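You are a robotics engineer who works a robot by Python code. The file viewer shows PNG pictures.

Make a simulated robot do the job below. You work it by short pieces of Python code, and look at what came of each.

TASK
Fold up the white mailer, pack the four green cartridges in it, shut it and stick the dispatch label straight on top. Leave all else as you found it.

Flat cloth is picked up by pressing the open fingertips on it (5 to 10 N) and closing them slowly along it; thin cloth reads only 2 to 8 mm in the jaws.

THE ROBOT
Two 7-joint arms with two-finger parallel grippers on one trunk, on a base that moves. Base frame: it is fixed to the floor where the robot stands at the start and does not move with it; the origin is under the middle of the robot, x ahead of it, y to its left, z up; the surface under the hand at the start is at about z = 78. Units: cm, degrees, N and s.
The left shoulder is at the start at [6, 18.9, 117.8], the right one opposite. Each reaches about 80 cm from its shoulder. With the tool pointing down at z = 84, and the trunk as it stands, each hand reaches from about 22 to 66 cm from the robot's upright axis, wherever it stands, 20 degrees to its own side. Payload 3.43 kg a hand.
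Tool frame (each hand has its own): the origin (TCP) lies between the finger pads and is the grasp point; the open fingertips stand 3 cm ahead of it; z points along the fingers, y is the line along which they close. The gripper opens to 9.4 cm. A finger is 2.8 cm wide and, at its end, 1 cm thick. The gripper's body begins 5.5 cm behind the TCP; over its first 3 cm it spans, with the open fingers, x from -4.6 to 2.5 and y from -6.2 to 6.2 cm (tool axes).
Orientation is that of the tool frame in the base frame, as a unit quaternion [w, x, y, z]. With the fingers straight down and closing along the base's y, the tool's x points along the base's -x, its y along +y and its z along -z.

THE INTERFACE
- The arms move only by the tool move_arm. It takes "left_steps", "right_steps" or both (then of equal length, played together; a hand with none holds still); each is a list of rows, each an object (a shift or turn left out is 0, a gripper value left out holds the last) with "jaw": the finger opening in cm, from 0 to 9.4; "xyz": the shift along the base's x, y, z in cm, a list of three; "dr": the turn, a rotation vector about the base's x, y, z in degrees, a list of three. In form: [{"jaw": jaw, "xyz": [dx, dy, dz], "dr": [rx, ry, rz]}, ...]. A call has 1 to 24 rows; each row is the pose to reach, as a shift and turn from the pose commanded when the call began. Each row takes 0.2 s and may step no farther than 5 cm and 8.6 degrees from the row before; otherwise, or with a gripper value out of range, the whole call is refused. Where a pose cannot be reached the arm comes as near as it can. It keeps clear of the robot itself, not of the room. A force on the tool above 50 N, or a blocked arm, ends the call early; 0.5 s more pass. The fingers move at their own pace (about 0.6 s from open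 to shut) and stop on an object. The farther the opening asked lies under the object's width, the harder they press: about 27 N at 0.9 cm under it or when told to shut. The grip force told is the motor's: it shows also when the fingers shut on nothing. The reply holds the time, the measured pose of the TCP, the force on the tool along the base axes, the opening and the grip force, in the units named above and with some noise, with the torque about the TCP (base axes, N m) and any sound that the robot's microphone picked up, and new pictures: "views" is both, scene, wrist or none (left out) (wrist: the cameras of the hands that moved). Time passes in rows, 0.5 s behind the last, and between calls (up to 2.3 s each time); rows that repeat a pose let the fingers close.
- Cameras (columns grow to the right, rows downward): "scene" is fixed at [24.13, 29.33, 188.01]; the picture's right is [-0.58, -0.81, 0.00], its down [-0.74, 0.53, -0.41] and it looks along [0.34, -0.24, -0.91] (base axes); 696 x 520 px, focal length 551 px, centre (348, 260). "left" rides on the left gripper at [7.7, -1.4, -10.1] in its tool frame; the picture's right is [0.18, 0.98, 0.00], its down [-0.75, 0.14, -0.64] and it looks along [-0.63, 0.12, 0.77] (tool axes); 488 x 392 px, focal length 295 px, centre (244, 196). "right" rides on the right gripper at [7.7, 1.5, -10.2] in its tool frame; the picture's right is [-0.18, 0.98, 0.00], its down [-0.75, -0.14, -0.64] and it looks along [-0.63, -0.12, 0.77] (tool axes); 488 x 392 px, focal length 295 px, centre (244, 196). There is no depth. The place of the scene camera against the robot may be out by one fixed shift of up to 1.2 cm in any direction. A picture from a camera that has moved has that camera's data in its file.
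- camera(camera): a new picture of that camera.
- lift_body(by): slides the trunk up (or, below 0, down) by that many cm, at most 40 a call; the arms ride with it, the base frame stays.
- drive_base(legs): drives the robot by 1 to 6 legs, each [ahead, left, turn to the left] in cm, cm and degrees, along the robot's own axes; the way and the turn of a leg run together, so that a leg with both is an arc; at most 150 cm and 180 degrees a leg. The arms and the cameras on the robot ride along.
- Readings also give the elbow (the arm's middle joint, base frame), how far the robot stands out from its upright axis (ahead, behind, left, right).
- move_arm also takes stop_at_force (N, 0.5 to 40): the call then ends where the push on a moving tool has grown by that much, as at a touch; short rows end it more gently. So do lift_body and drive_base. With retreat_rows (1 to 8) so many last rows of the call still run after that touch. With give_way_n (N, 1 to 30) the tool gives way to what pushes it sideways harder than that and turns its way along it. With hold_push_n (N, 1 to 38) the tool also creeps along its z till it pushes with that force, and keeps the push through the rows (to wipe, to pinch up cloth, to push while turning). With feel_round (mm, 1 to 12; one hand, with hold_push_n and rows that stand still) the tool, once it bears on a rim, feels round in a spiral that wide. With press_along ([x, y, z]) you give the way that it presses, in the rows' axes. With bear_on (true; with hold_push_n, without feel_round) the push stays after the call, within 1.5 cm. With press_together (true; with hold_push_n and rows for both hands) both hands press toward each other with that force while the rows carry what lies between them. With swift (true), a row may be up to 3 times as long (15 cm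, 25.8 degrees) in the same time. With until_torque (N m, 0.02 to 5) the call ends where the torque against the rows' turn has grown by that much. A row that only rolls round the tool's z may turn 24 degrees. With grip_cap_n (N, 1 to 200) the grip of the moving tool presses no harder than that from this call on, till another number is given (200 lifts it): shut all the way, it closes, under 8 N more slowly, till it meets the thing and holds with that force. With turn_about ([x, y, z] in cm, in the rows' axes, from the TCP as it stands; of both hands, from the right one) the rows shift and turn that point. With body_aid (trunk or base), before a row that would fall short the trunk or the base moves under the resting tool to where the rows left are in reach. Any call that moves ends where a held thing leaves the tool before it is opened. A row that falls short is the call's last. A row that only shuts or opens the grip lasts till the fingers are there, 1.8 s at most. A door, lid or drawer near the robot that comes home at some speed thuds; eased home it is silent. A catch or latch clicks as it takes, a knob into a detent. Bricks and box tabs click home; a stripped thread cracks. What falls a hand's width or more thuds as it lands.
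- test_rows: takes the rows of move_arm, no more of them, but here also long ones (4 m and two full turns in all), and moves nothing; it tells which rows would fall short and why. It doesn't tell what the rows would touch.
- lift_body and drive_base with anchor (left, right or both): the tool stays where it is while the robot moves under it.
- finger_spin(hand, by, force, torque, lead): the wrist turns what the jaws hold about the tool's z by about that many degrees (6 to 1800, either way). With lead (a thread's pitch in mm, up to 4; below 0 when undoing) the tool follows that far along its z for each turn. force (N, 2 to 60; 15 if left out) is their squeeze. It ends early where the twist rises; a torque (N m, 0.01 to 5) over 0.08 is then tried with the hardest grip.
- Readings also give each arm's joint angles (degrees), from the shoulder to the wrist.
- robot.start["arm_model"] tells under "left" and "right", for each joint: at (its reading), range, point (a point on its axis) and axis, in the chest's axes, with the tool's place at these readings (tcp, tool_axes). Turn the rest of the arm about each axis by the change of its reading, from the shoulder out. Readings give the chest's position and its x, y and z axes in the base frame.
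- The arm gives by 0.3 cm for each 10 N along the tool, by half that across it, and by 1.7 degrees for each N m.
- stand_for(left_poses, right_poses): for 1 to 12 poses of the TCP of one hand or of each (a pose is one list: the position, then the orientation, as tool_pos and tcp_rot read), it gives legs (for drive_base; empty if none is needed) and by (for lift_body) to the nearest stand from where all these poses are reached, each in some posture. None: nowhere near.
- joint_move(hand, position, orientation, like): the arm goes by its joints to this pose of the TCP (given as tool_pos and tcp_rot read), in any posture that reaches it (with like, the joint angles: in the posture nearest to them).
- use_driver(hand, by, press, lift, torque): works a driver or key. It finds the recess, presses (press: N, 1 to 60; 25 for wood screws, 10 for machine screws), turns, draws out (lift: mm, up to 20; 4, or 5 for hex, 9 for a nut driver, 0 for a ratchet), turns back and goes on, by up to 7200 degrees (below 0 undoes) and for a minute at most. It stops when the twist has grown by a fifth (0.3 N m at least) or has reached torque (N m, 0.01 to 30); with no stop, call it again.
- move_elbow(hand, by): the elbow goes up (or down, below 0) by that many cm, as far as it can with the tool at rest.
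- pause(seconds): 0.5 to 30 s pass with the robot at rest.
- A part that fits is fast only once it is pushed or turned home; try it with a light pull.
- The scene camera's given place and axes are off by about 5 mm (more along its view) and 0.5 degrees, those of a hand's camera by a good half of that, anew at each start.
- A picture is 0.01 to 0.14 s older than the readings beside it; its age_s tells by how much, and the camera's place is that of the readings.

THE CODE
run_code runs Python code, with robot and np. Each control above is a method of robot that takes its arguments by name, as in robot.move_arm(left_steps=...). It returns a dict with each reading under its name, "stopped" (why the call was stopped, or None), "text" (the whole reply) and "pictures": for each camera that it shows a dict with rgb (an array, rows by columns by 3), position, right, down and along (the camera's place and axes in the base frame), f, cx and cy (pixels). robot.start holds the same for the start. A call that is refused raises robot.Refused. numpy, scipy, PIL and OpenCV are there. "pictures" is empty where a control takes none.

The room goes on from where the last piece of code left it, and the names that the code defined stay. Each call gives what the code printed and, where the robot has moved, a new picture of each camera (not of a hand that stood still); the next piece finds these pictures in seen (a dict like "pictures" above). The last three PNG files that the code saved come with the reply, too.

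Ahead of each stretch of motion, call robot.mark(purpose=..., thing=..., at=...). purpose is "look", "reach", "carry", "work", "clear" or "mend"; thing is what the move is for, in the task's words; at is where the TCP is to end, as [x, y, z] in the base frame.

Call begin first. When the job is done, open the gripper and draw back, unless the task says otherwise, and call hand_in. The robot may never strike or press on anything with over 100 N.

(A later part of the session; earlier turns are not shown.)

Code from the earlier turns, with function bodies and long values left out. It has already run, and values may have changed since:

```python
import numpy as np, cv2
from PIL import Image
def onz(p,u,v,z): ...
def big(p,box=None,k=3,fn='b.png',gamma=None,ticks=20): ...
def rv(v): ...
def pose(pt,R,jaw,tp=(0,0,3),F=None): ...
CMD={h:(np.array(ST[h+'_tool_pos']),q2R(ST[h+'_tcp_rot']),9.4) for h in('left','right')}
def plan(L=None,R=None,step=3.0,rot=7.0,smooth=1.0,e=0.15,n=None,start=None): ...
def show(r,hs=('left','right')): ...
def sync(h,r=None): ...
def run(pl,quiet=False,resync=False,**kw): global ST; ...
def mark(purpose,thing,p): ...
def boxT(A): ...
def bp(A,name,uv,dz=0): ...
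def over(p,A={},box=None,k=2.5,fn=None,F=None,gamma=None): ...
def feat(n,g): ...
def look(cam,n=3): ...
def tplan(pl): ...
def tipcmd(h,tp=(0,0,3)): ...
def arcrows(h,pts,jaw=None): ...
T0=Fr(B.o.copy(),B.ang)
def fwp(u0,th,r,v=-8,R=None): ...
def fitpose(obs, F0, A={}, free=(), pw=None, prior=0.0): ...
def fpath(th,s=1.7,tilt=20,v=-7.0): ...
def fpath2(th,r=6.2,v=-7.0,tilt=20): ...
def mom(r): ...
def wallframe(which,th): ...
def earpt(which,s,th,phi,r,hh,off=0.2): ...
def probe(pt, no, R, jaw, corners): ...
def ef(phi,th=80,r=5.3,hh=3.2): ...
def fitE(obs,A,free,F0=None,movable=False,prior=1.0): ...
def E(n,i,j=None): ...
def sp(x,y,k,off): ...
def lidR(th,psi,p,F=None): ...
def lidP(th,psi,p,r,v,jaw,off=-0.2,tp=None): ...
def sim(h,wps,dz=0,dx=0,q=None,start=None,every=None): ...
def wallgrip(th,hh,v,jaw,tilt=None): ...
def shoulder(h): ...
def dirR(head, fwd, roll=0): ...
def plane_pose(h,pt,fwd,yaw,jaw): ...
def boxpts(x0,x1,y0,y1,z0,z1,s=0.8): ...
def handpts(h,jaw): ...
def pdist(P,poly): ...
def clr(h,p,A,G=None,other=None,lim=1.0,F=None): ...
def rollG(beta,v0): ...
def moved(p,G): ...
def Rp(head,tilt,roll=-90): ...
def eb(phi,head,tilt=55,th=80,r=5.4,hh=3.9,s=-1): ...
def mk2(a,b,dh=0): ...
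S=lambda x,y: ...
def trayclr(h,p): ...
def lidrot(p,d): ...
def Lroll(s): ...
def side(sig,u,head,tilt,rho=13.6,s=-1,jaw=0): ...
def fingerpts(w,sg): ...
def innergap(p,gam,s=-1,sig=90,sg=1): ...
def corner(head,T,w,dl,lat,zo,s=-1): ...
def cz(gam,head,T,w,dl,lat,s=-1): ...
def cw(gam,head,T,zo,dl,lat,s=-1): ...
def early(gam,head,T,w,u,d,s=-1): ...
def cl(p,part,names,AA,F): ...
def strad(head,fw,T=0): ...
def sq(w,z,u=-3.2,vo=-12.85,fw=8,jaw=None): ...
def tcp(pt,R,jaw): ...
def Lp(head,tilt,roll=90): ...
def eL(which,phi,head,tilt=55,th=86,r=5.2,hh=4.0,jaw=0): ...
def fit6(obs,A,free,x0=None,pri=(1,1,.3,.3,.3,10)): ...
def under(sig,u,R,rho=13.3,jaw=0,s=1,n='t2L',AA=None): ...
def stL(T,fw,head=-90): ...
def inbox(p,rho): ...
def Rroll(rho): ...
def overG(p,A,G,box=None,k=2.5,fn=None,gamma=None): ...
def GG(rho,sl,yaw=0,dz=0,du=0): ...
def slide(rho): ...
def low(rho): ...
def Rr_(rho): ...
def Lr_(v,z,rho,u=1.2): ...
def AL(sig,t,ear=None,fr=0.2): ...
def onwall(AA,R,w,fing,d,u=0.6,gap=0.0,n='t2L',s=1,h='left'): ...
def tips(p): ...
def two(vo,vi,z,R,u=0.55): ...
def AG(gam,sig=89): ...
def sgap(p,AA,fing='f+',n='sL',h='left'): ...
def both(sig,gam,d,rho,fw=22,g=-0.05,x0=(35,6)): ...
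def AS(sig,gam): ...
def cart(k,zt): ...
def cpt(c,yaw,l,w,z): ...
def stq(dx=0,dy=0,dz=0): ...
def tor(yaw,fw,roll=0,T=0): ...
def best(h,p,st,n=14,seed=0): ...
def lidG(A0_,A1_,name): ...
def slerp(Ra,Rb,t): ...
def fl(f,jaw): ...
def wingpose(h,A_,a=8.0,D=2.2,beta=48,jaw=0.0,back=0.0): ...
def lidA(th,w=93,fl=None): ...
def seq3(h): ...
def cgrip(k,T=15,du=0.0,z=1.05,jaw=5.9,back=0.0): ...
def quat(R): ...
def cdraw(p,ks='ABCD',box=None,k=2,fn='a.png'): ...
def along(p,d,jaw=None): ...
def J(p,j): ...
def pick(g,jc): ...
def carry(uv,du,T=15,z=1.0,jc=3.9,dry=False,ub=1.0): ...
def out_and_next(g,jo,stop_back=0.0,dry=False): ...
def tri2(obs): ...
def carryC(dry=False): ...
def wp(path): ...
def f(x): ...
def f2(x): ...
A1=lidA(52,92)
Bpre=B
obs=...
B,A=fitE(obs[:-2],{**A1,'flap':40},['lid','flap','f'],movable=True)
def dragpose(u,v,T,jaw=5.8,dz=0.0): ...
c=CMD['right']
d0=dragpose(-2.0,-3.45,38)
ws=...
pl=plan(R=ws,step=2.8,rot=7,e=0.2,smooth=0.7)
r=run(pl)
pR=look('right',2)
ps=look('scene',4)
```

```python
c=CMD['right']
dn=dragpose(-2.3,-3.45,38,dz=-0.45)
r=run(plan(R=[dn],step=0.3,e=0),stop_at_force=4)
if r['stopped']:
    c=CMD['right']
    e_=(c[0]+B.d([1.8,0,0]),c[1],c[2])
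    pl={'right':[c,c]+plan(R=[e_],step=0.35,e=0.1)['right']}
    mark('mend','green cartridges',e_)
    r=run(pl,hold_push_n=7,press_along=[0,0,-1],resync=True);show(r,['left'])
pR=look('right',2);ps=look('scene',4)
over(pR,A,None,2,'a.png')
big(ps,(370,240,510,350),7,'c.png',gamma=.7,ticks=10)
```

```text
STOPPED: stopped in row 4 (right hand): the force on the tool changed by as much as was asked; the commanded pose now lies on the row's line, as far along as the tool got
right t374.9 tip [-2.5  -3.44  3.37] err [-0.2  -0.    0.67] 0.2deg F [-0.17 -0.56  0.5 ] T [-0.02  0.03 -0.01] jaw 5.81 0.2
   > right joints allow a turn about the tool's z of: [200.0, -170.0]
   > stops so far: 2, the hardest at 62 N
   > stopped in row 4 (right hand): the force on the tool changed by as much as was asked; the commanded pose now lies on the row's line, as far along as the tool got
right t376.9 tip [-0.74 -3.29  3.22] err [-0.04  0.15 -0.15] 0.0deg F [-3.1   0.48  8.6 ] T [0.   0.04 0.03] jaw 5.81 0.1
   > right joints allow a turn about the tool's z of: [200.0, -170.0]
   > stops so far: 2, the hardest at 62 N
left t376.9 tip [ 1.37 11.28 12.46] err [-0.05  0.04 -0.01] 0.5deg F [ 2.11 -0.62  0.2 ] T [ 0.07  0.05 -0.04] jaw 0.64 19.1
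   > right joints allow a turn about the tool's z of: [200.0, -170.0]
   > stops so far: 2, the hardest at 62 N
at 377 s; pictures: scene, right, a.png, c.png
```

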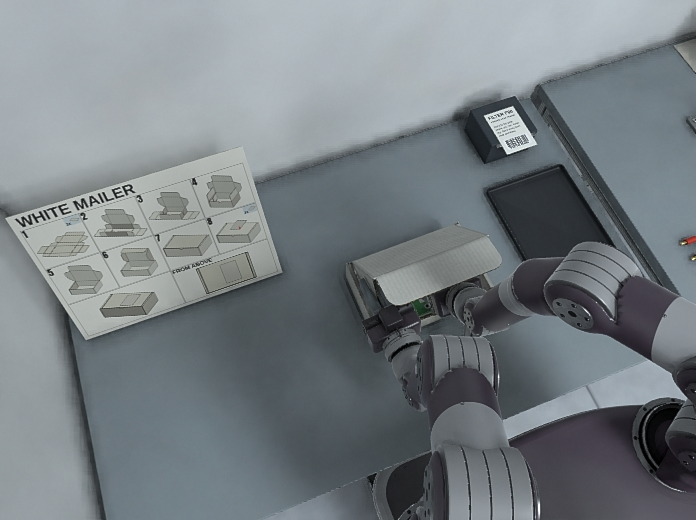

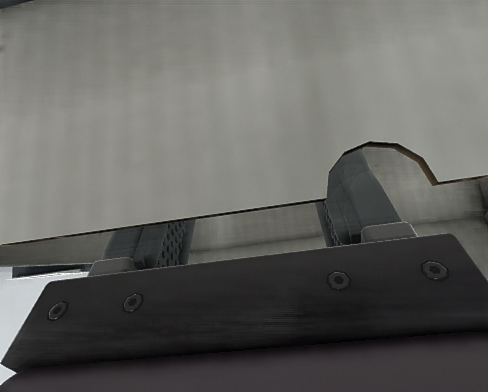

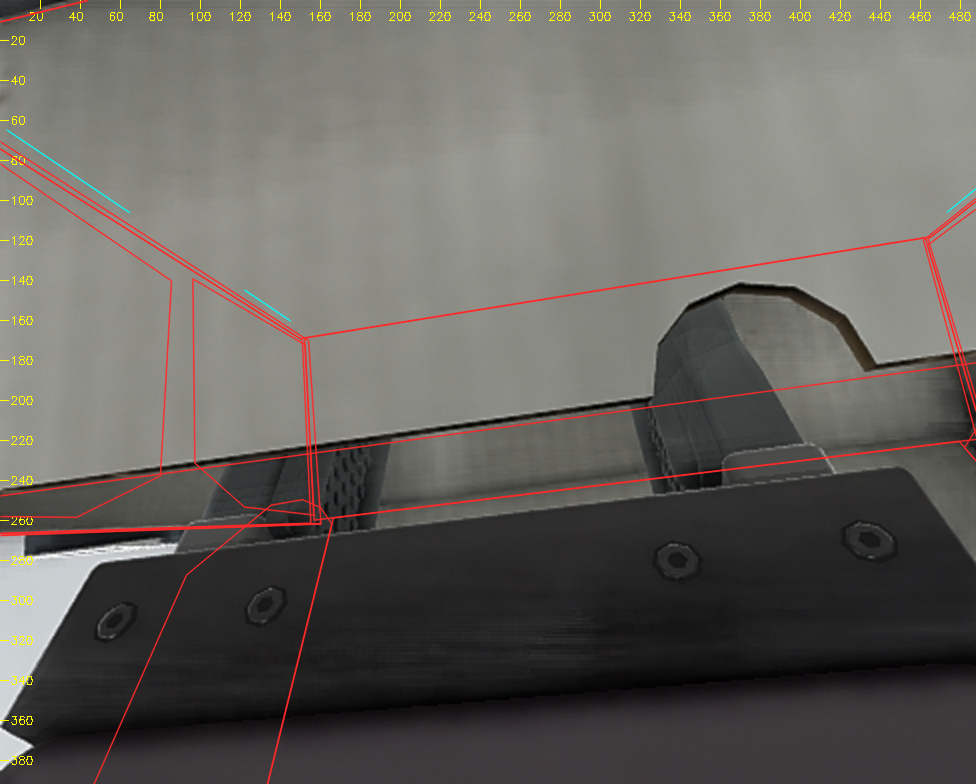

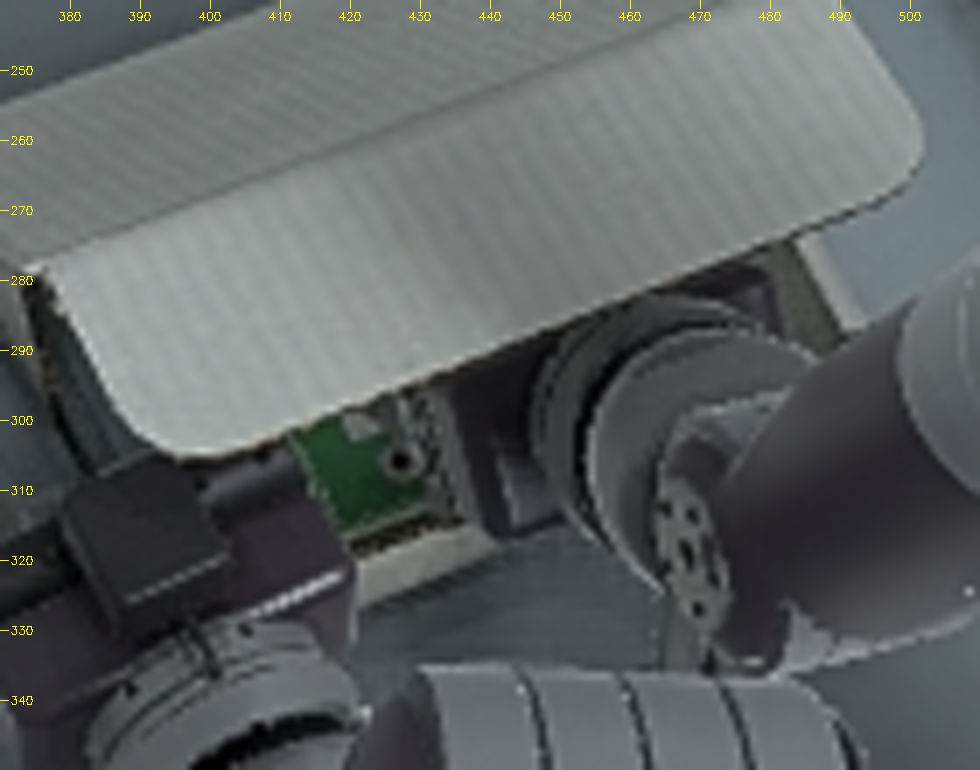

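```python
def lidframe(A_):
    T=boxT(A_)['lid'];o=bp(A_,'lid',(15.45,0));return o,T[:3,0],-T[:3,2]   # hinge, along, outward normal
def onlid(A_,R,a,v,jaw=0.8,gap=0.0):
    o,e,n=lidframe(A_)
    P=np.vstack([fingerpts(jaw,1),fingerpts(jaw,-1)]);Q=P@(B.R.T@R).T
    i=np.argmin(Q@n)
    tip=(B.R.T@R)@[0,0,3.0]
    t=o+e*a+np.array([0,v,0])+n*(0.15+gap)
    # put the tips' middle over the point, lowest finger point on the surface
    tc=t-tip;tc=tc+n*((t-(tc+Q[i]))@n)
    return (B.w(tc),R,jaw)
th=180-A['b']-A['lid']
RL=dirR(45,22)
lid0=onlid(A,RL,9.0,-4.5)
c=CMD['right'];t=B.l(c[0]+c[1][:,2]*3)
ws=[pose(t+[-1.3,0,1.8],c[1],5.8),pose([-7.2,-3.6,10.8],dirR(0,40),4.5),pose([-11.3,-5.5,16.5],dirR(8,34),2.5),pose([-10.6,-6.5,24.0],dirR(22,27),0.8),pose([-2.5,-5.5,24.0],dirR(38,23),0.8),pose([3.0,-4.6,19.0],RL,0.8),onlid(A,RL,9.0,-4.5,gap=0.7)]
pl=plan(R=ws,step=3.2,rot=7,e=0.2,smooth=0.7)
for p in pl['right']: print(B.l(p[0]+p[1][:,2]*3).round(1),round(p[2],1),clr('right',p,A,other=CMD['left'],lim=1.8))
tplan(pl);q=sim('right',ws+[onlid(lidA(t_,90),RL,9,-4.5) for t_ in(35,15,0)])
for t_ in(52,35,15,0): print(clr('right',onlid(lidA(t_,90),RL,9,-4.5),lidA(t_,90,100),lim=3))
```

```text
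[-1.  -3.3  3.6] 5.8 {'body/f': 1.1, 'body/wR': 1.7, 'wrist/flap': 1.0, 'other': 1.7}
[-1.8 -3.3  4.6] 5.8 {'body/wR': 1.7, 'wrist/flap': 1.0, 'other': 1.6}
[-3.1 -3.4  6.2] 5.5 {'body/flap': 1.2, 'wrist/flap': 1.2, 'other': 1.7}
[-5.1 -3.5  8.4] 5.0 {'f+/f': 1.7, 'f-/f': 1.7, 'body/flap': 1.1, 'other': 1.9}
[-7.  -3.7 10.7] 4.5 {'body/flap': 1.5, 'other': 2.5}
[-8.8 -4.4 13.1] 3.7 {}
[-10.5  -5.1  15.5] 2.9 {}
[-11.1  -5.7  18.1] 2.1 {}
[-10.9  -6.1  21.1] 1.5 {'f+/flap': 1.6, 'f-/flap': 0.9}
[-10.1  -6.4  23.4] 0.8 {}
[-7.7 -6.1 24. ] 0.8 {'f+/flap': 1.8, 'f-/flap': 1.6}
[-4.7 -5.8 24. ] 0.8 {}
[-2.  -5.4 23.3] 0.8 {}
[ 0.3 -5.  21.5] 0.8 {'f+/lid': 0.9, 'f+/flap': 0.8, 'f-/lid': 1.4, 'f-/flap': 1.4}
[ 2.3 -4.7 19.5] 0.8 {'f+/lid': 0.9, 'f+/flap': 1.6}
[ 3.6 -4.6 17.9] 0.8 {'f+/lid': 0.9}
[ 4.3 -4.5 16.8] 0.8 {'f+/lid': 0.8, 'f-/lid': 1.8}
[ 4.5 -4.5 16.4] 0.8 {'f+/lid': 0.7, 'f-/lid': 1.7}
18 every row is in reach
[-28.  26.  60.  84.  34. -30.  -8.] err 0.0 J6 [-17.  -3.  24.] elb [-23.  -7.  50.]
[-34.  10.  62. 101.  38. -34.  -7.] err 0.0 J6 [-22.  -4.  29.] elb [-28.  -7.  55.]
[-28.  -7.  56. 118.  30. -22. -12.] err 0.0 J6 [-24.  -7.  36.] elb [-33. -12.  62.]
[-17. -14.  43. 118.  21.   7. -26.] err 0.0 J6 [-20. -10.  45.] elb [-38. -16.  66.]
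[-11.   1.  43.  93.  26.  25. -49.] err 0.0 J6 [-10. -11.  46.] elb [-30. -15.  63.]
[-10.  17.  42.  77.  28.  28. -59.] err 0.0 J6 [ -3. -11.  41.] elb [-24. -14.  58.]
[-10.  23.  42.  73.  29.  27. -61.] err 0.0 J6 [ -2. -11.  38.] elb [-22. -14.  56.]
[-11.  18.  50.  76.  36.  22. -67.] err 0.0 J6 [ -5. -11.  36.] elb [-23. -14.  56.]
[-11.  16.  59.  74.  44.  18. -75.] err 0.0 J6 [ -7. -11.  33.] elb [-24. -14.  54.]
[-11.  17.  65.  69.  48.  17. -80.] err 0.0 J6 [ -7. -11.  30.] elb [-23. -14.  52.]
{'f+/lid': 0.0, 'f+/flap': 1.8, 'f-/lid': 1.0, 'body/lid': 2.9, 'body/flap': 2.9}
{'f+/lid': 0.0, 'f+/flap': 2.9, 'f-/lid': 0.7}
{'f+/lid': 0.1, 'f-/lid': 0.4}
{'f+/lid': 0.1, 'f-/lid': 0.1}
at 377 s; pictures: scene
```

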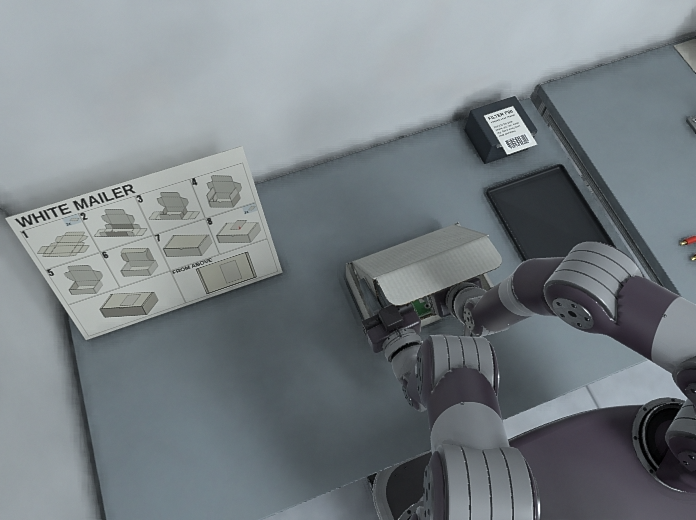

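```python
lid0=onlid(A,RL,9.0,-4.5,gap=0.05)
ws=[pose(t+[-1.4,0,1.8],c[1],5.8),pose([-7.4,-3.6,10.8],dirR(0,40),4.5),pose([-11.8,-5.5,16.5],dirR(8,34),2.5),pose([-11.3,-6.5,24.4],dirR(22,27),0.8),pose([-2.0,-5.5,24.6],dirR(38,23),0.8),pose([4.0,-4.6,19.3],RL,0.8),lid0]
pl=plan(R=ws,step=3.2,rot=7,e=0.25,smooth=0.7)
print([min(clr('right',p,A,other=CMD['left'],lim=3).values(),default=3) for p in pl['right']])
if tplan(pl):
    mark('reach','lid of the white mailer',lid0)
    r=run(pl);show(r,['left'])
pR=look('right',2);ps=look('scene',4)
over(pR,A,None,2,'a.png')
big(ps,(330,190,530,360),5,'c.png',gamma=.7,ticks=10)
```

```text
[1.0, 1.0, 1.2, 1.0, 1.3, 1.5, 3.0, 3, 2.4, 1.8, 2.8, 2.1, 2.6, 2.8, 1.7, 1.7, 1.5, 0.8, 0.3, 0.1]
20 every row is in reach
right t381.1 tip [ 4.06 -4.65 15.76] err [ 0.06 -0.14 -0.24] 0.4deg F [-0.03 -0.32  0.3 ] T [-0.02 -0.01  0.  ] jaw 0.73 0.0
   > right joints allow a turn about the tool's z of: [240.0, -120.0]
   > stops so far: 2, the hardest at 62 N
left t381.1 tip [ 1.28 11.16 12.37] err [-0.14 -0.08 -0.1 ] 0.7deg F [-0.92 -0.43  1.5 ] T [ 0.07  0.17 -0.04] jaw 0.64 18.6
   > right joints allow a turn about the tool's z of: [240.0, -120.0]
   > stops so far: 2, the hardest at 62 N
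at 381 s; pictures: scene, right, a.png, c.png
```

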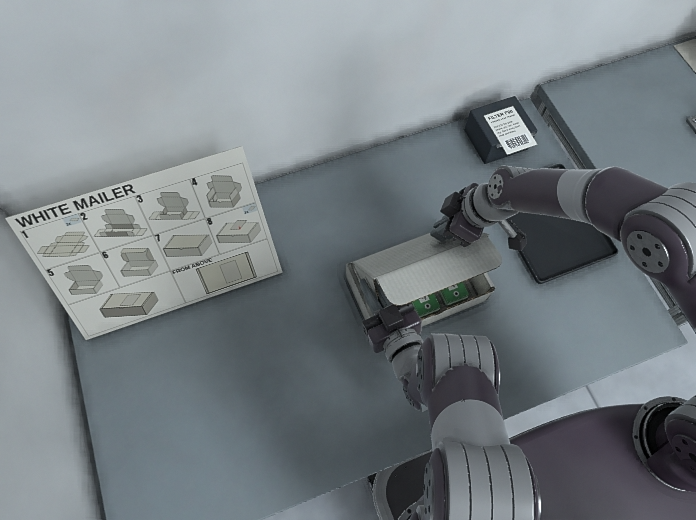

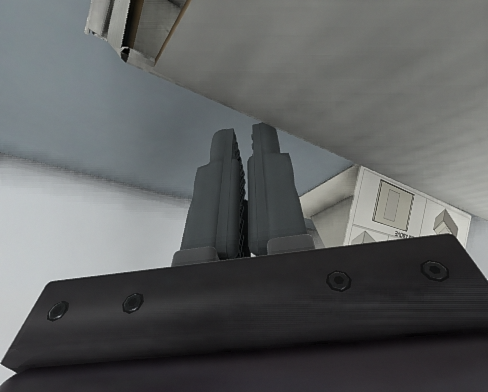

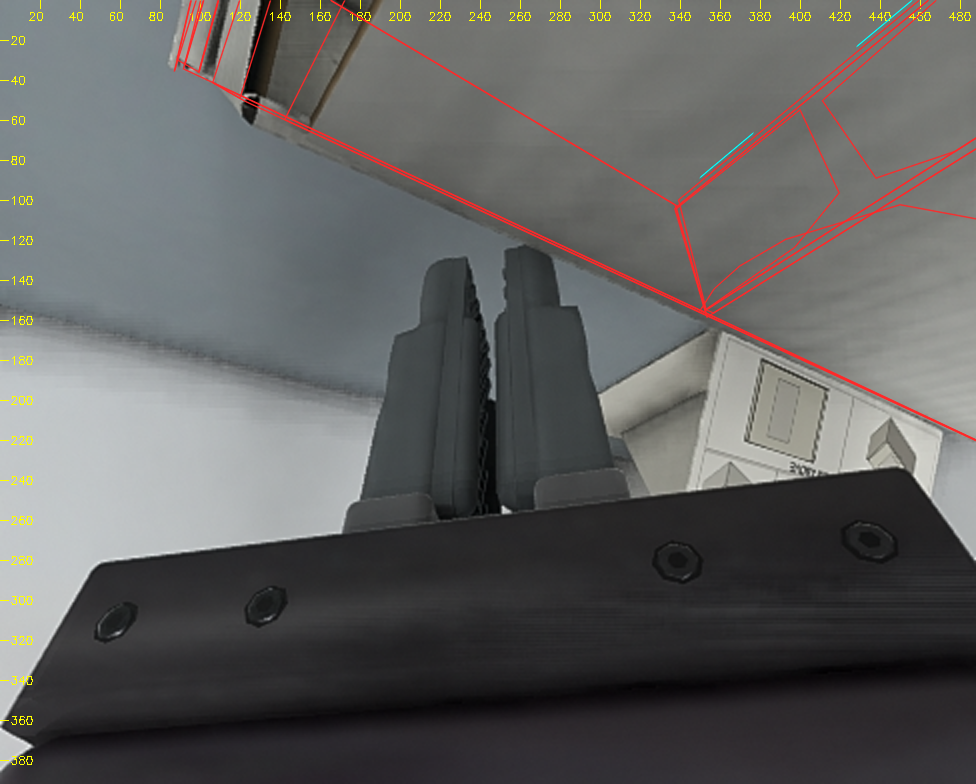

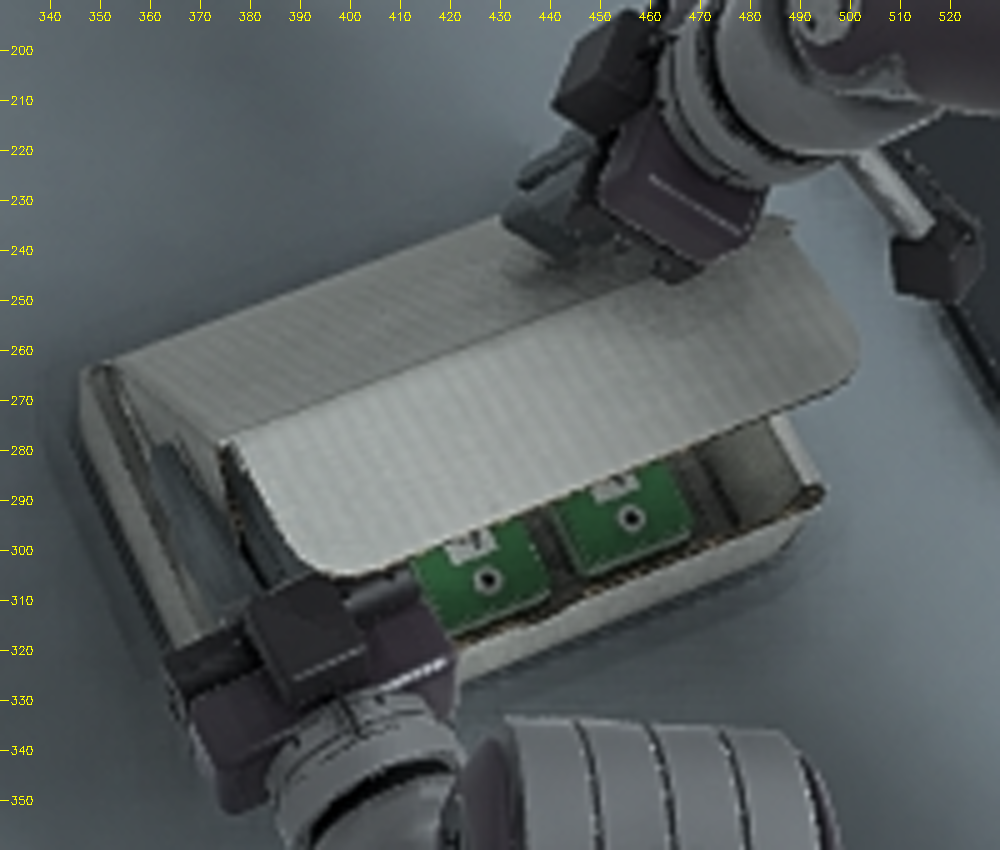

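```python
c=CMD['left']
def dragL(u,dz=0.0):
    p=dragpose(u,3.3,38,dz=dz+0.1);R=B.R@rv([-1.5,0,0])@B.R.T@p[1]
    return pose(B.l(p[0]+p[1][:,2]*3),R,5.8)
d0=dragL(-2.0)
ws=[along(c,-7.0,2.8),pose([-8.2,8.3,12.6],dirR(0,64),4.5),pose([-7.8,3.9,10.9],dirR(0,45),5.8),along(d0,-4.5),along(d0,-0.8)]
pl=plan(L=ws,step=2.8,rot=7,e=0.2,smooth=0.7)
pl['left']=[J(c,2.6)]+[J(p,max(p[2],2.6)) for p in pl['left']]
print([clr('left',p,A,other=CMD['right'],lim=1.2) for p in pl['left'][4:]])
if tplan(pl):
    mark('mend','green cartridge',d0)
    r=run(pl,grip_cap_n=200);show(r,['right'])
pL=look('left',2);pR=look('right',2);ps=look('scene',4)
Image.fromarray(np.hstack([over(pL,A,None,1.5),over(pR,A,None,1.5)])).save('a.png')
over(ps,A,(330,190,530,360),5,'c.png')
```

```text
[{'f+/wL': 1.1}, {}, {}, {}, {}, {}, {'f+/f': 1.0, 'f-/f': 1.1}, {'f+/f': 0.9, 'f-/f': 1.0}, {'f+/f': 0.9, 'f-/f': 1.0}, {'f+/f': 0.9, 'f-/f': 1.0}, {'f+/f': 0.9, 'f-/f': 1.0}]
15 every row is in reach
left t385.4 tip [-2.55  3.34  3.88] err [-0.04  0.03  0.02] 0.5deg F [ 0.02 -0.1  -0.4 ] T [ 0.02 -0.    0.01] jaw 5.8 0.0
   > left joints allow a turn about the tool's z of: [170.0, -200.0]
   > stops so far: 2, the hardest at 62 N
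right t385.4 tip [ 4.15 -4.64 15.96] err [ 0.14 -0.14 -0.04] 0.4deg F [ 0.51 -0.39  1.9 ] T [0.01 0.   0.01] jaw 0.72 0.0
   > left joints allow a turn about the tool's z of: [170.0, -200.0]
   > stops so far: 2, the hardest at 62 N
at 385 s; pictures: scene, left, a.png, c.png
```

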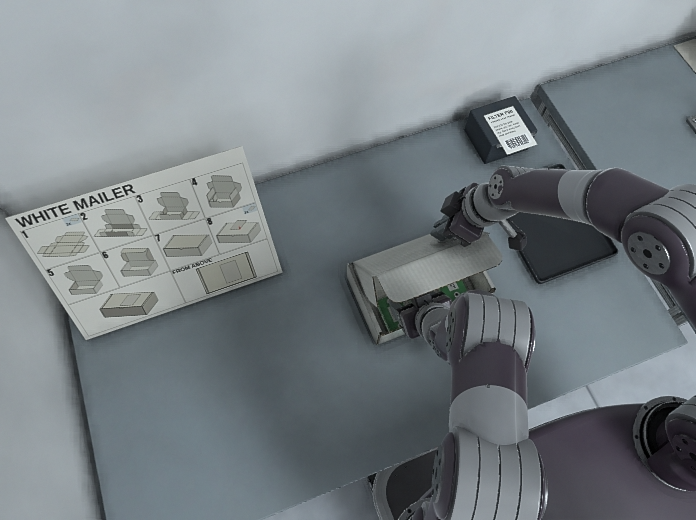

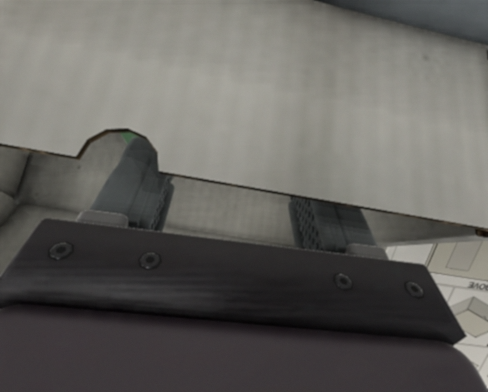

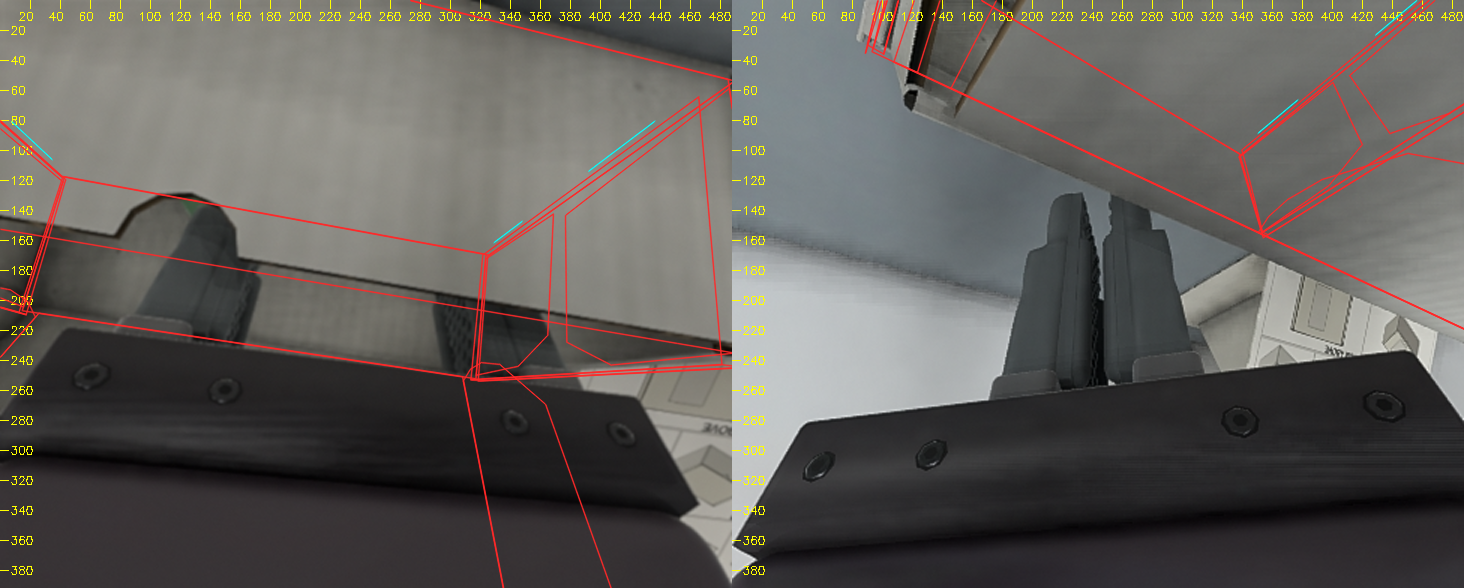

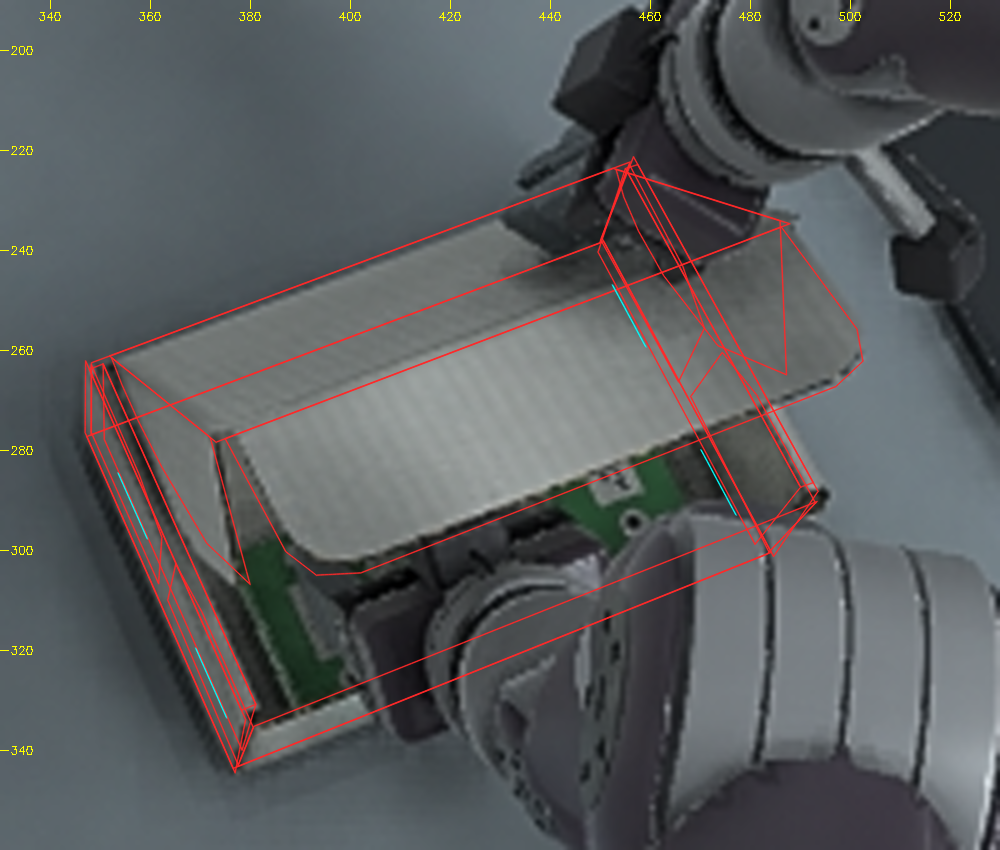

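```python
dn=dragL(-2.35,dz=-0.4)
r=run(plan(L=[dn],step=0.3,e=0),stop_at_force=4)
if r['stopped']:
    sync('right')
    c=CMD['left']
    e_=(c[0]+B.d([1.9,0,0]),c[1],c[2])
    pl={'left':[c,c]+plan(L=[e_],step=0.35,e=0.1)['left']}
    mark('mend','green cartridge',e_)
    r=run(pl,hold_push_n=6,press_along=[0,0,-1],resync=True);show(r,['right'])
pL=look('left',2);pR=look('right',2);ps=look('scene',4)
Image.fromarray(np.hstack([over(pL,A,None,1.5),over(pR,A,None,1.5)])).save('a.png')
big(ps,(330,190,530,360),5,'c.png',gamma=.7,ticks=10)
```

```text
STOPPED: stopped in row 3 (left hand): the force on the tool changed by as much as was asked; the commanded pose now lies on the row's line, as far along as the tool got
left t386.6 tip [-2.48  3.46  3.45] err [-0.11  0.16  0.62] 0.5deg F [-0.77  1.05  0.4 ] T [ 0.01 -0.04 -0.02] jaw 5.81 0.2
   > left joints allow a turn about the tool's z of: [170.0, -200.0]
   > stops so far: 2, the hardest at 62 N
   > stopped in row 3 (left hand): the force on the tool changed by as much as was asked; the commanded pose now lies on the row's line, as far along as the tool got
left t388.7 tip [-0.63  3.42  3.33] err [-0.05 -0.05 -0.12] 0.4deg F [-1.43  0.37  6.2 ] T [0.18 0.05 0.09] jaw 5.8 0.1
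   > left joints allow a turn about the tool's z of: [170.0, -210.0]
   > stops so far: 2, the hardest at 62 N
right t388.7 tip [ 4.16 -4.65 16.  ] err [-0.01 -0.    0.02] 0.1deg F [ 1.45 -0.06  0.5 ] T [ 0.   -0.06  0.  ] jaw 0.71 0.0
   > left joints allow a turn about the tool's z of: [170.0, -210.0]
   > stops so far: 2, the hardest at 62 N
at 389 s; pictures: scene, left, a.png, c.png
```

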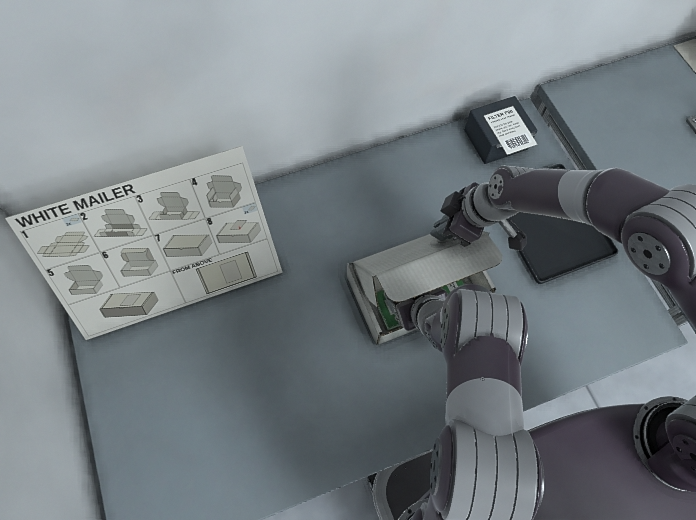

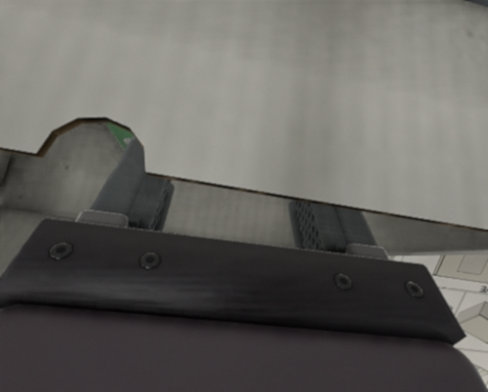

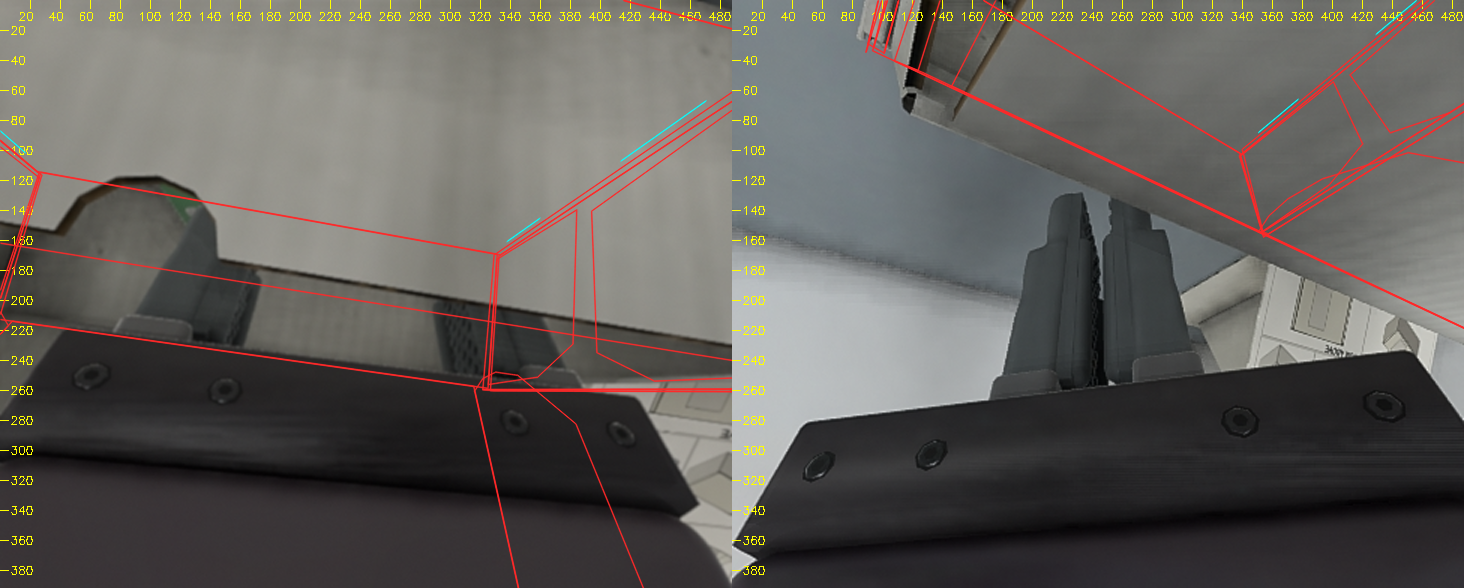

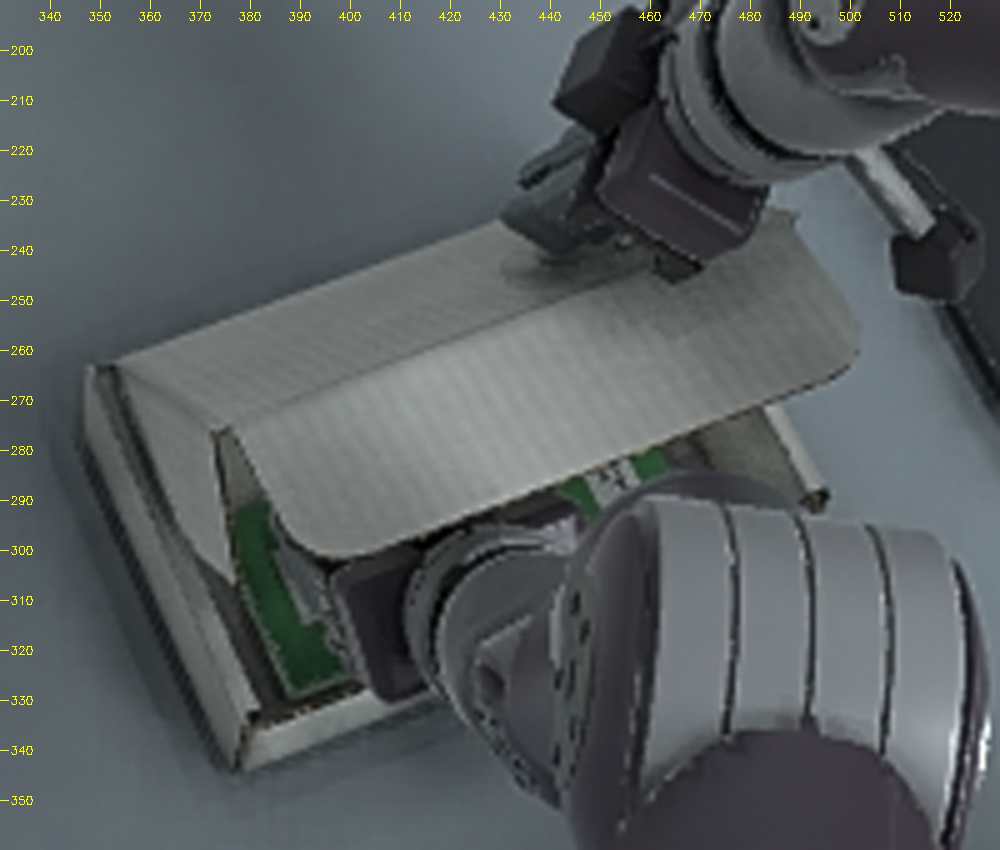

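```python
obs=[(ps,'lid',(31,11.4),(372.5,275.7)),(ps,'lid',(31,-11.4),(488.7,232.3)),(ps,'b',[(15.45,12),(15.45,-12)],(356,261)),(ps,'b',[(15.45,12),(15.45,-12)],(425,235)),
     (ps,'flap',[(38.05,9),(38.05,-9)],(405,300.5)),(ps,'flap',[(38.05,9),(38.05,-9)],(485,269.5)),
     (ps,'sL',(-8.1,12.4),(376.7,344)),(ps,'sL',(-8.1,20.05),(379,333)),(ps,'sR',(-8.1,-20.05),(495,288.7)),(ps,'sL',(8.1,20.05),(347.5,263.5)),
     (ps,'f',[(-15.45,12.2),(-15.45,-12.2)],(392,331))]
B2,A2=fitE(obs,A,['b','lid','flap','f'],movable=True)
print(T0.l(B2.o),B2.ang-T0.ang,'theta',180-A2['b']-A2['lid'],'flap tip',bp(A2,'flap',(38.05,0)),'hinge',bp(A2,'flap',(31,0)))
over(ps,A2,(330,190,530,360),5,'c.png',B2)
Image.fromarray(np.hstack([over(pL,A2,None,1.5,None,B2),over(pR,A2,None,1.5,None,B2)])).save('a.png')
```

```text
shift [-0.09 -0.08 -0.25] {'b': 91.0, 'lid': 33.8, 'flap': 40.7, 'f': 85.8} res [ 0.4 -0.1 -0.5  0.1  0.2 -0.3  0.  -0.   0.5  0.5  0.3  0.9 -0.9 -0.
  0.1 -1.5  0. ]
[13.84 -5.42  0.  ] 0.9261630227197735 theta 55.14737200761219 flap tip [-7.95  0.   22.22] hinge [-1.12  0.   20.46]
at 389 s; pictures: c.png, a.png
```

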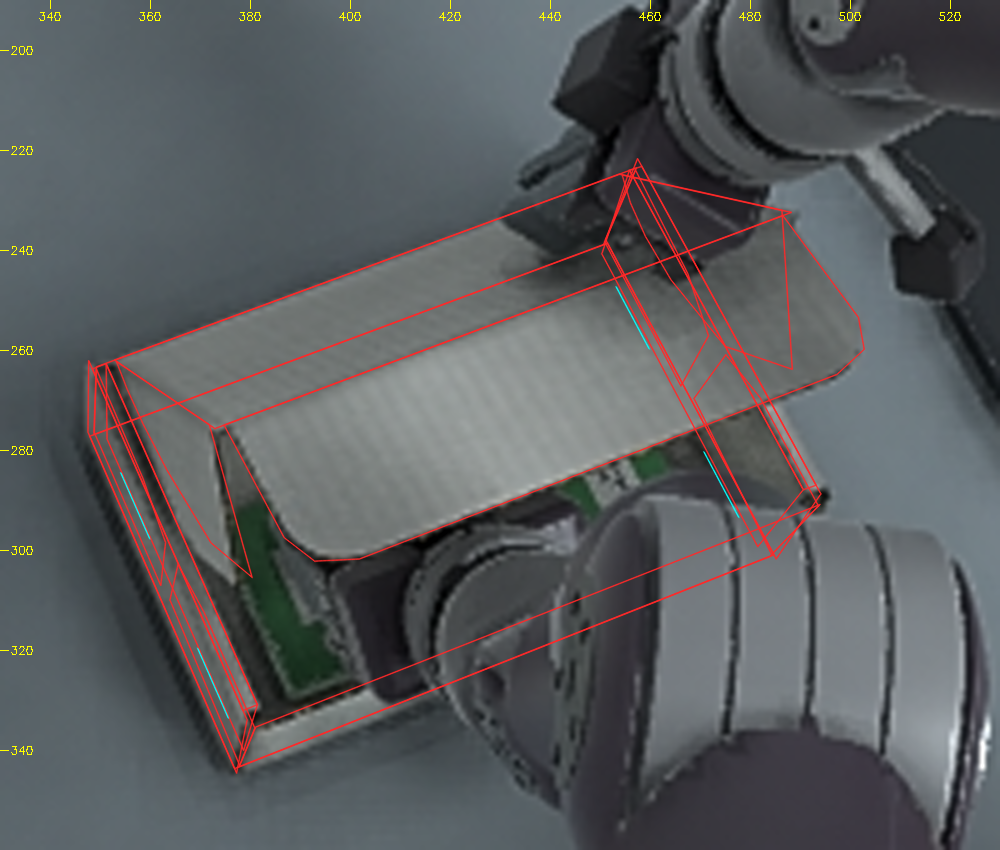

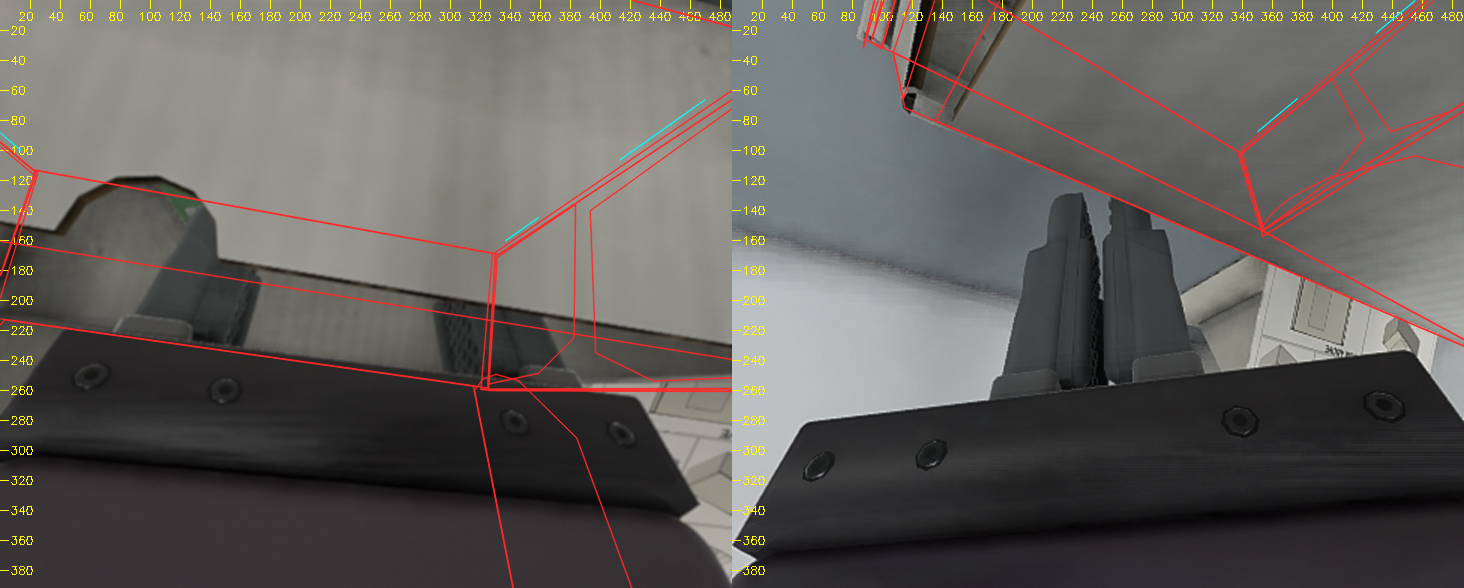

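```python
B,A=B2,A2
def st_(th,ph): return {**A,'lid':180-th-A['b'],'flap':ph,'wL':90,'wR':90}
TF=30;RF=dirR(0,TF);VF=3.3;JF=7.4
def onflap(th,ph,s=5.6,R=None,v=VF):
    R=RF if R is None else R
    A_=st_(th,ph);n=-boxT(A_)['flap'][:3,2]
    P=bp(A_,'flap',(31+s,0))+n*0.15+[0,v,0]
    return pose(P,R,JF,tp=(-1.4,0,3))
th=180-A['b']-A['lid']
cR=CMD['right'];offR=cR[0]-onlid(A,RL,9.0,-4.5)[0];print('R offset',B.dl(offR))
o,e,n=lidframe(A);print('along',B.dl(offR)@e,'normal',B.dl(offR)@n)
c=CMD['left'];t=B.l(c[0]+c[1][:,2]*3)
p0=onflap(th,th+TF);t0=B.l(p0[0]+p0[1][:,2]*3);print(t0)
ws=[pose(t+[-1.4,0,1.8],c[1],5.8),pose([-7.4,3.4,10.8],dirR(0,40),6.4),pose([-11.3,3.3,16.5],dirR(0,37),JF),pose([-11.2,3.3,24.2],dirR(0,33),JF),pose([-8.0,3.3,24.6],RF,JF)]
fold=[(55,41),(54.5,55),(54,68),(53.5,80),(53,92),(52.5,101),(52,107)]
for f_ in fold: p=onflap(*f_);print(f_,B.l(p[0]+p[1][:,2]*3).round(2),clr('left',p,st_(*f_),other=cR,lim=2))
pl=plan(L=ws,step=3.2,rot=7,e=0.15,smooth=0.7)
print([min(clr('left',p,A,other=cR,lim=3).values(),default=3) for p in pl['left']])
q=sim('left',ws+[onflap(52,107),onflap(31,107),onflap(26,107)])
for f_ in[(40,107),(31,107),(26,107)]: p=onflap(*f_);print(f_,B.l(p[0]+p[1][:,2]*3).round(2),bp(st_(*f_),'flap',(38.05,0)).round(2),clr('left',p,st_(*f_),other=onlid(st_(*f_),RL,9,-4.5),lim=2))
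```

```text
R offset [ 0.09 -0.03 -0.19]
along -0.20738309255292567 normal -0.03233771521581317
[-7.26  3.3  17.09]
(55, 41) [-7.76  3.3  21.24] {'f+/flap': 0.1, 'f-/flap': 0.1}
(54.5, 55) [-8.08  3.3  19.76] {'f+/flap': 0.1, 'f-/flap': 0.1}
(54, 68) [-8.06  3.3  18.37] {'f+/flap': 0.0, 'f-/flap': 0.0}
(53.5, 80) [-7.78  3.3  17.13] {'f+/flap': 0.1, 'f-/flap': 0.1}
(53, 92) [-7.25  3.3  16.01] {'f+/flap': 0.1, 'f-/flap': 0.1}
(52.5, 101) [-6.74  3.3  15.24] {'f+/flap': 0.1, 'f-/flap': 0.1}
(52, 107) [-6.36  3.3  14.75] {'f+/flap': 0.1, 'f-/flap': 0.1}
[1.3, 1.5, 1.6, 1.9, 2.6, 3, 3, 2.2, 2.7, 2.4, 2.1]
[-31.  28.  59.  83.  39. -29.  -8.] err 0.0 J6 [-16.   4.  24.] elb [-23.   8.  50.]
[-38.  13.  60.  99.  45. -34.  -8.] err 0.0 J6 [-23.   3.  29.] elb [-28.   8.  55.]
[-43.   3.  50. 115.  58. -29. -17.] err 0.0 J6 [-25.   3.  35.] elb [-32.  10.  61.]
[-40.   4.  21. 130.  87. -21. -50.] err 0.0 J6 [-24.   3.  44.] elb [-35.  13.  67.]
[-35.  13.  10. 128. 101. -17. -70.] err 0.0 J6 [-20.   3.  45.] elb [-33.  13.  67.]
[-33.  11.  47. 103.  69. -17. -38.] err 0.0 J6 [-18.   3.  35.] elb [-28.  10.  59.]
[-35.  10.  63.  93.  58. -20. -24.] err 0.0 J6 [-20.   3.  30.] elb [-28.   9.  55.]
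[-35.  11.  66.  90.  56. -21. -22.] err 0.0 J6 [-20.   3.  29.] elb [-28.   9.  54.]
(40, 107) [-7.69  3.3  11.9 ] [-6.9  0.  11.2] {'f+/flap': 0.1, 'f-/flap': 0.1, 'other': 2.0}
(31, 107) [-8.28  3.3   9.61] [-7.27  0.    8.87] {'f+/f': 1.6, 'f+/flap': 0.1, 'f-/f': 1.6, 'f-/flap': 0.1, 'other': 1.9}
(26, 107) [-8.45  3.3   8.31] [-7.31  0.    7.55] {'f+/f': 0.6, 'f+/flap': 0.1, 'f-/f': 0.6, 'f-/flap': 0.1, 'other': 1.9}
at 389 s; pictures: none, as the robot has not moved
```

```python
VF=3.6
def onf(th,ph,T,s=5.6): return onflap(th,ph,s,dirR(0,T),VF)
def Rlid(th,a=8.8): return onlid(st_(th,100),RL,a,-4.53,jaw=0.8,gap=-0.03)
ws=[pose(t+[-1.4,0,1.8],c[1],5.8),pose([-7.4,3.4,10.8],dirR(0,40),6.4),pose([-11.3,VF,16.5],dirR(0,41),JF),pose([-11.0,VF,24.4],dirR(0,41),JF),pose([-7.6,VF,24.6],dirR(0,40),JF)]
plA=plan(L=ws+[onf(55,41,39)],step=3.2,rot=7,e=0.0,smooth=0.7)
print([min(clr('left',p,A,other=cR,lim=3).values(),default=3) for p in plA['left']])
fold=[(55,48,39),(54.7,56,38),(54.4,64,37.5),(54.1,72,37),(53.8,79,36.5),(53.5,85,36),(53.2,91,35.5),(52.9,96,35),(52.6,101,34.5),(52.3,105,34),(52,107,34),(52,108,34)]
pl={'left':plA['left']+[onf(*f_) for f_ in fold],'right':[cR]*len(plA['left'])+[Rlid(f_[0]) for f_ in fold]}
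pl['left'][0]=plan(L=[pl['left'][1]],n=3)['left'][0]
print(len(pl['left']))
if tplan(pl):
    mark('work','tuck flap of the white mailer',pl['left'][-1])
    r=run(pl);print(r['left_joint angles'])
A3=st_(52,108)
pL=look('left',2);pR=look('right',2);ps=look('scene',4)
Image.fromarray(np.hstack([over(pL,A3,None,1.5),over(pR,A3,None,1.5)])).save('a.png')
over(ps,A3,(330,190,530,360),5,'c.png')
```

```text
[1.4, 1.6, 1.9, 2.9, 3, 3, 2.1, 2.9, 1.3, 0.0]
22
22 every row is in reach
left t393.3 tip [-6.24  3.51 14.55] err [-0.02 -0.06 -0.06] 0.7deg F [-2.04 -0.51  3.6 ] T [-0.12 -0.04 -0.09] jaw 7.42 0.2
right t393.3 tip [ 3.75 -4.61 15.64] err [-0.04 -0.08 -0.11] 0.2deg F [ 1.04 -0.46  1.2 ] T [-0.   -0.04 -0.02] jaw 0.72 0.1
   > left joints allow a turn about the tool's z of: [160.0, -240.0]
   > right joints allow a turn about the tool's z of: [250.0, -120.0]
   > stops so far: 2, the hardest at 62 N
[-33.8, 10.8, 47.5, 106.3, 52.9, -22.6, -21.4]
at 393 s; pictures: scene, right, left, a.png, c.png
```

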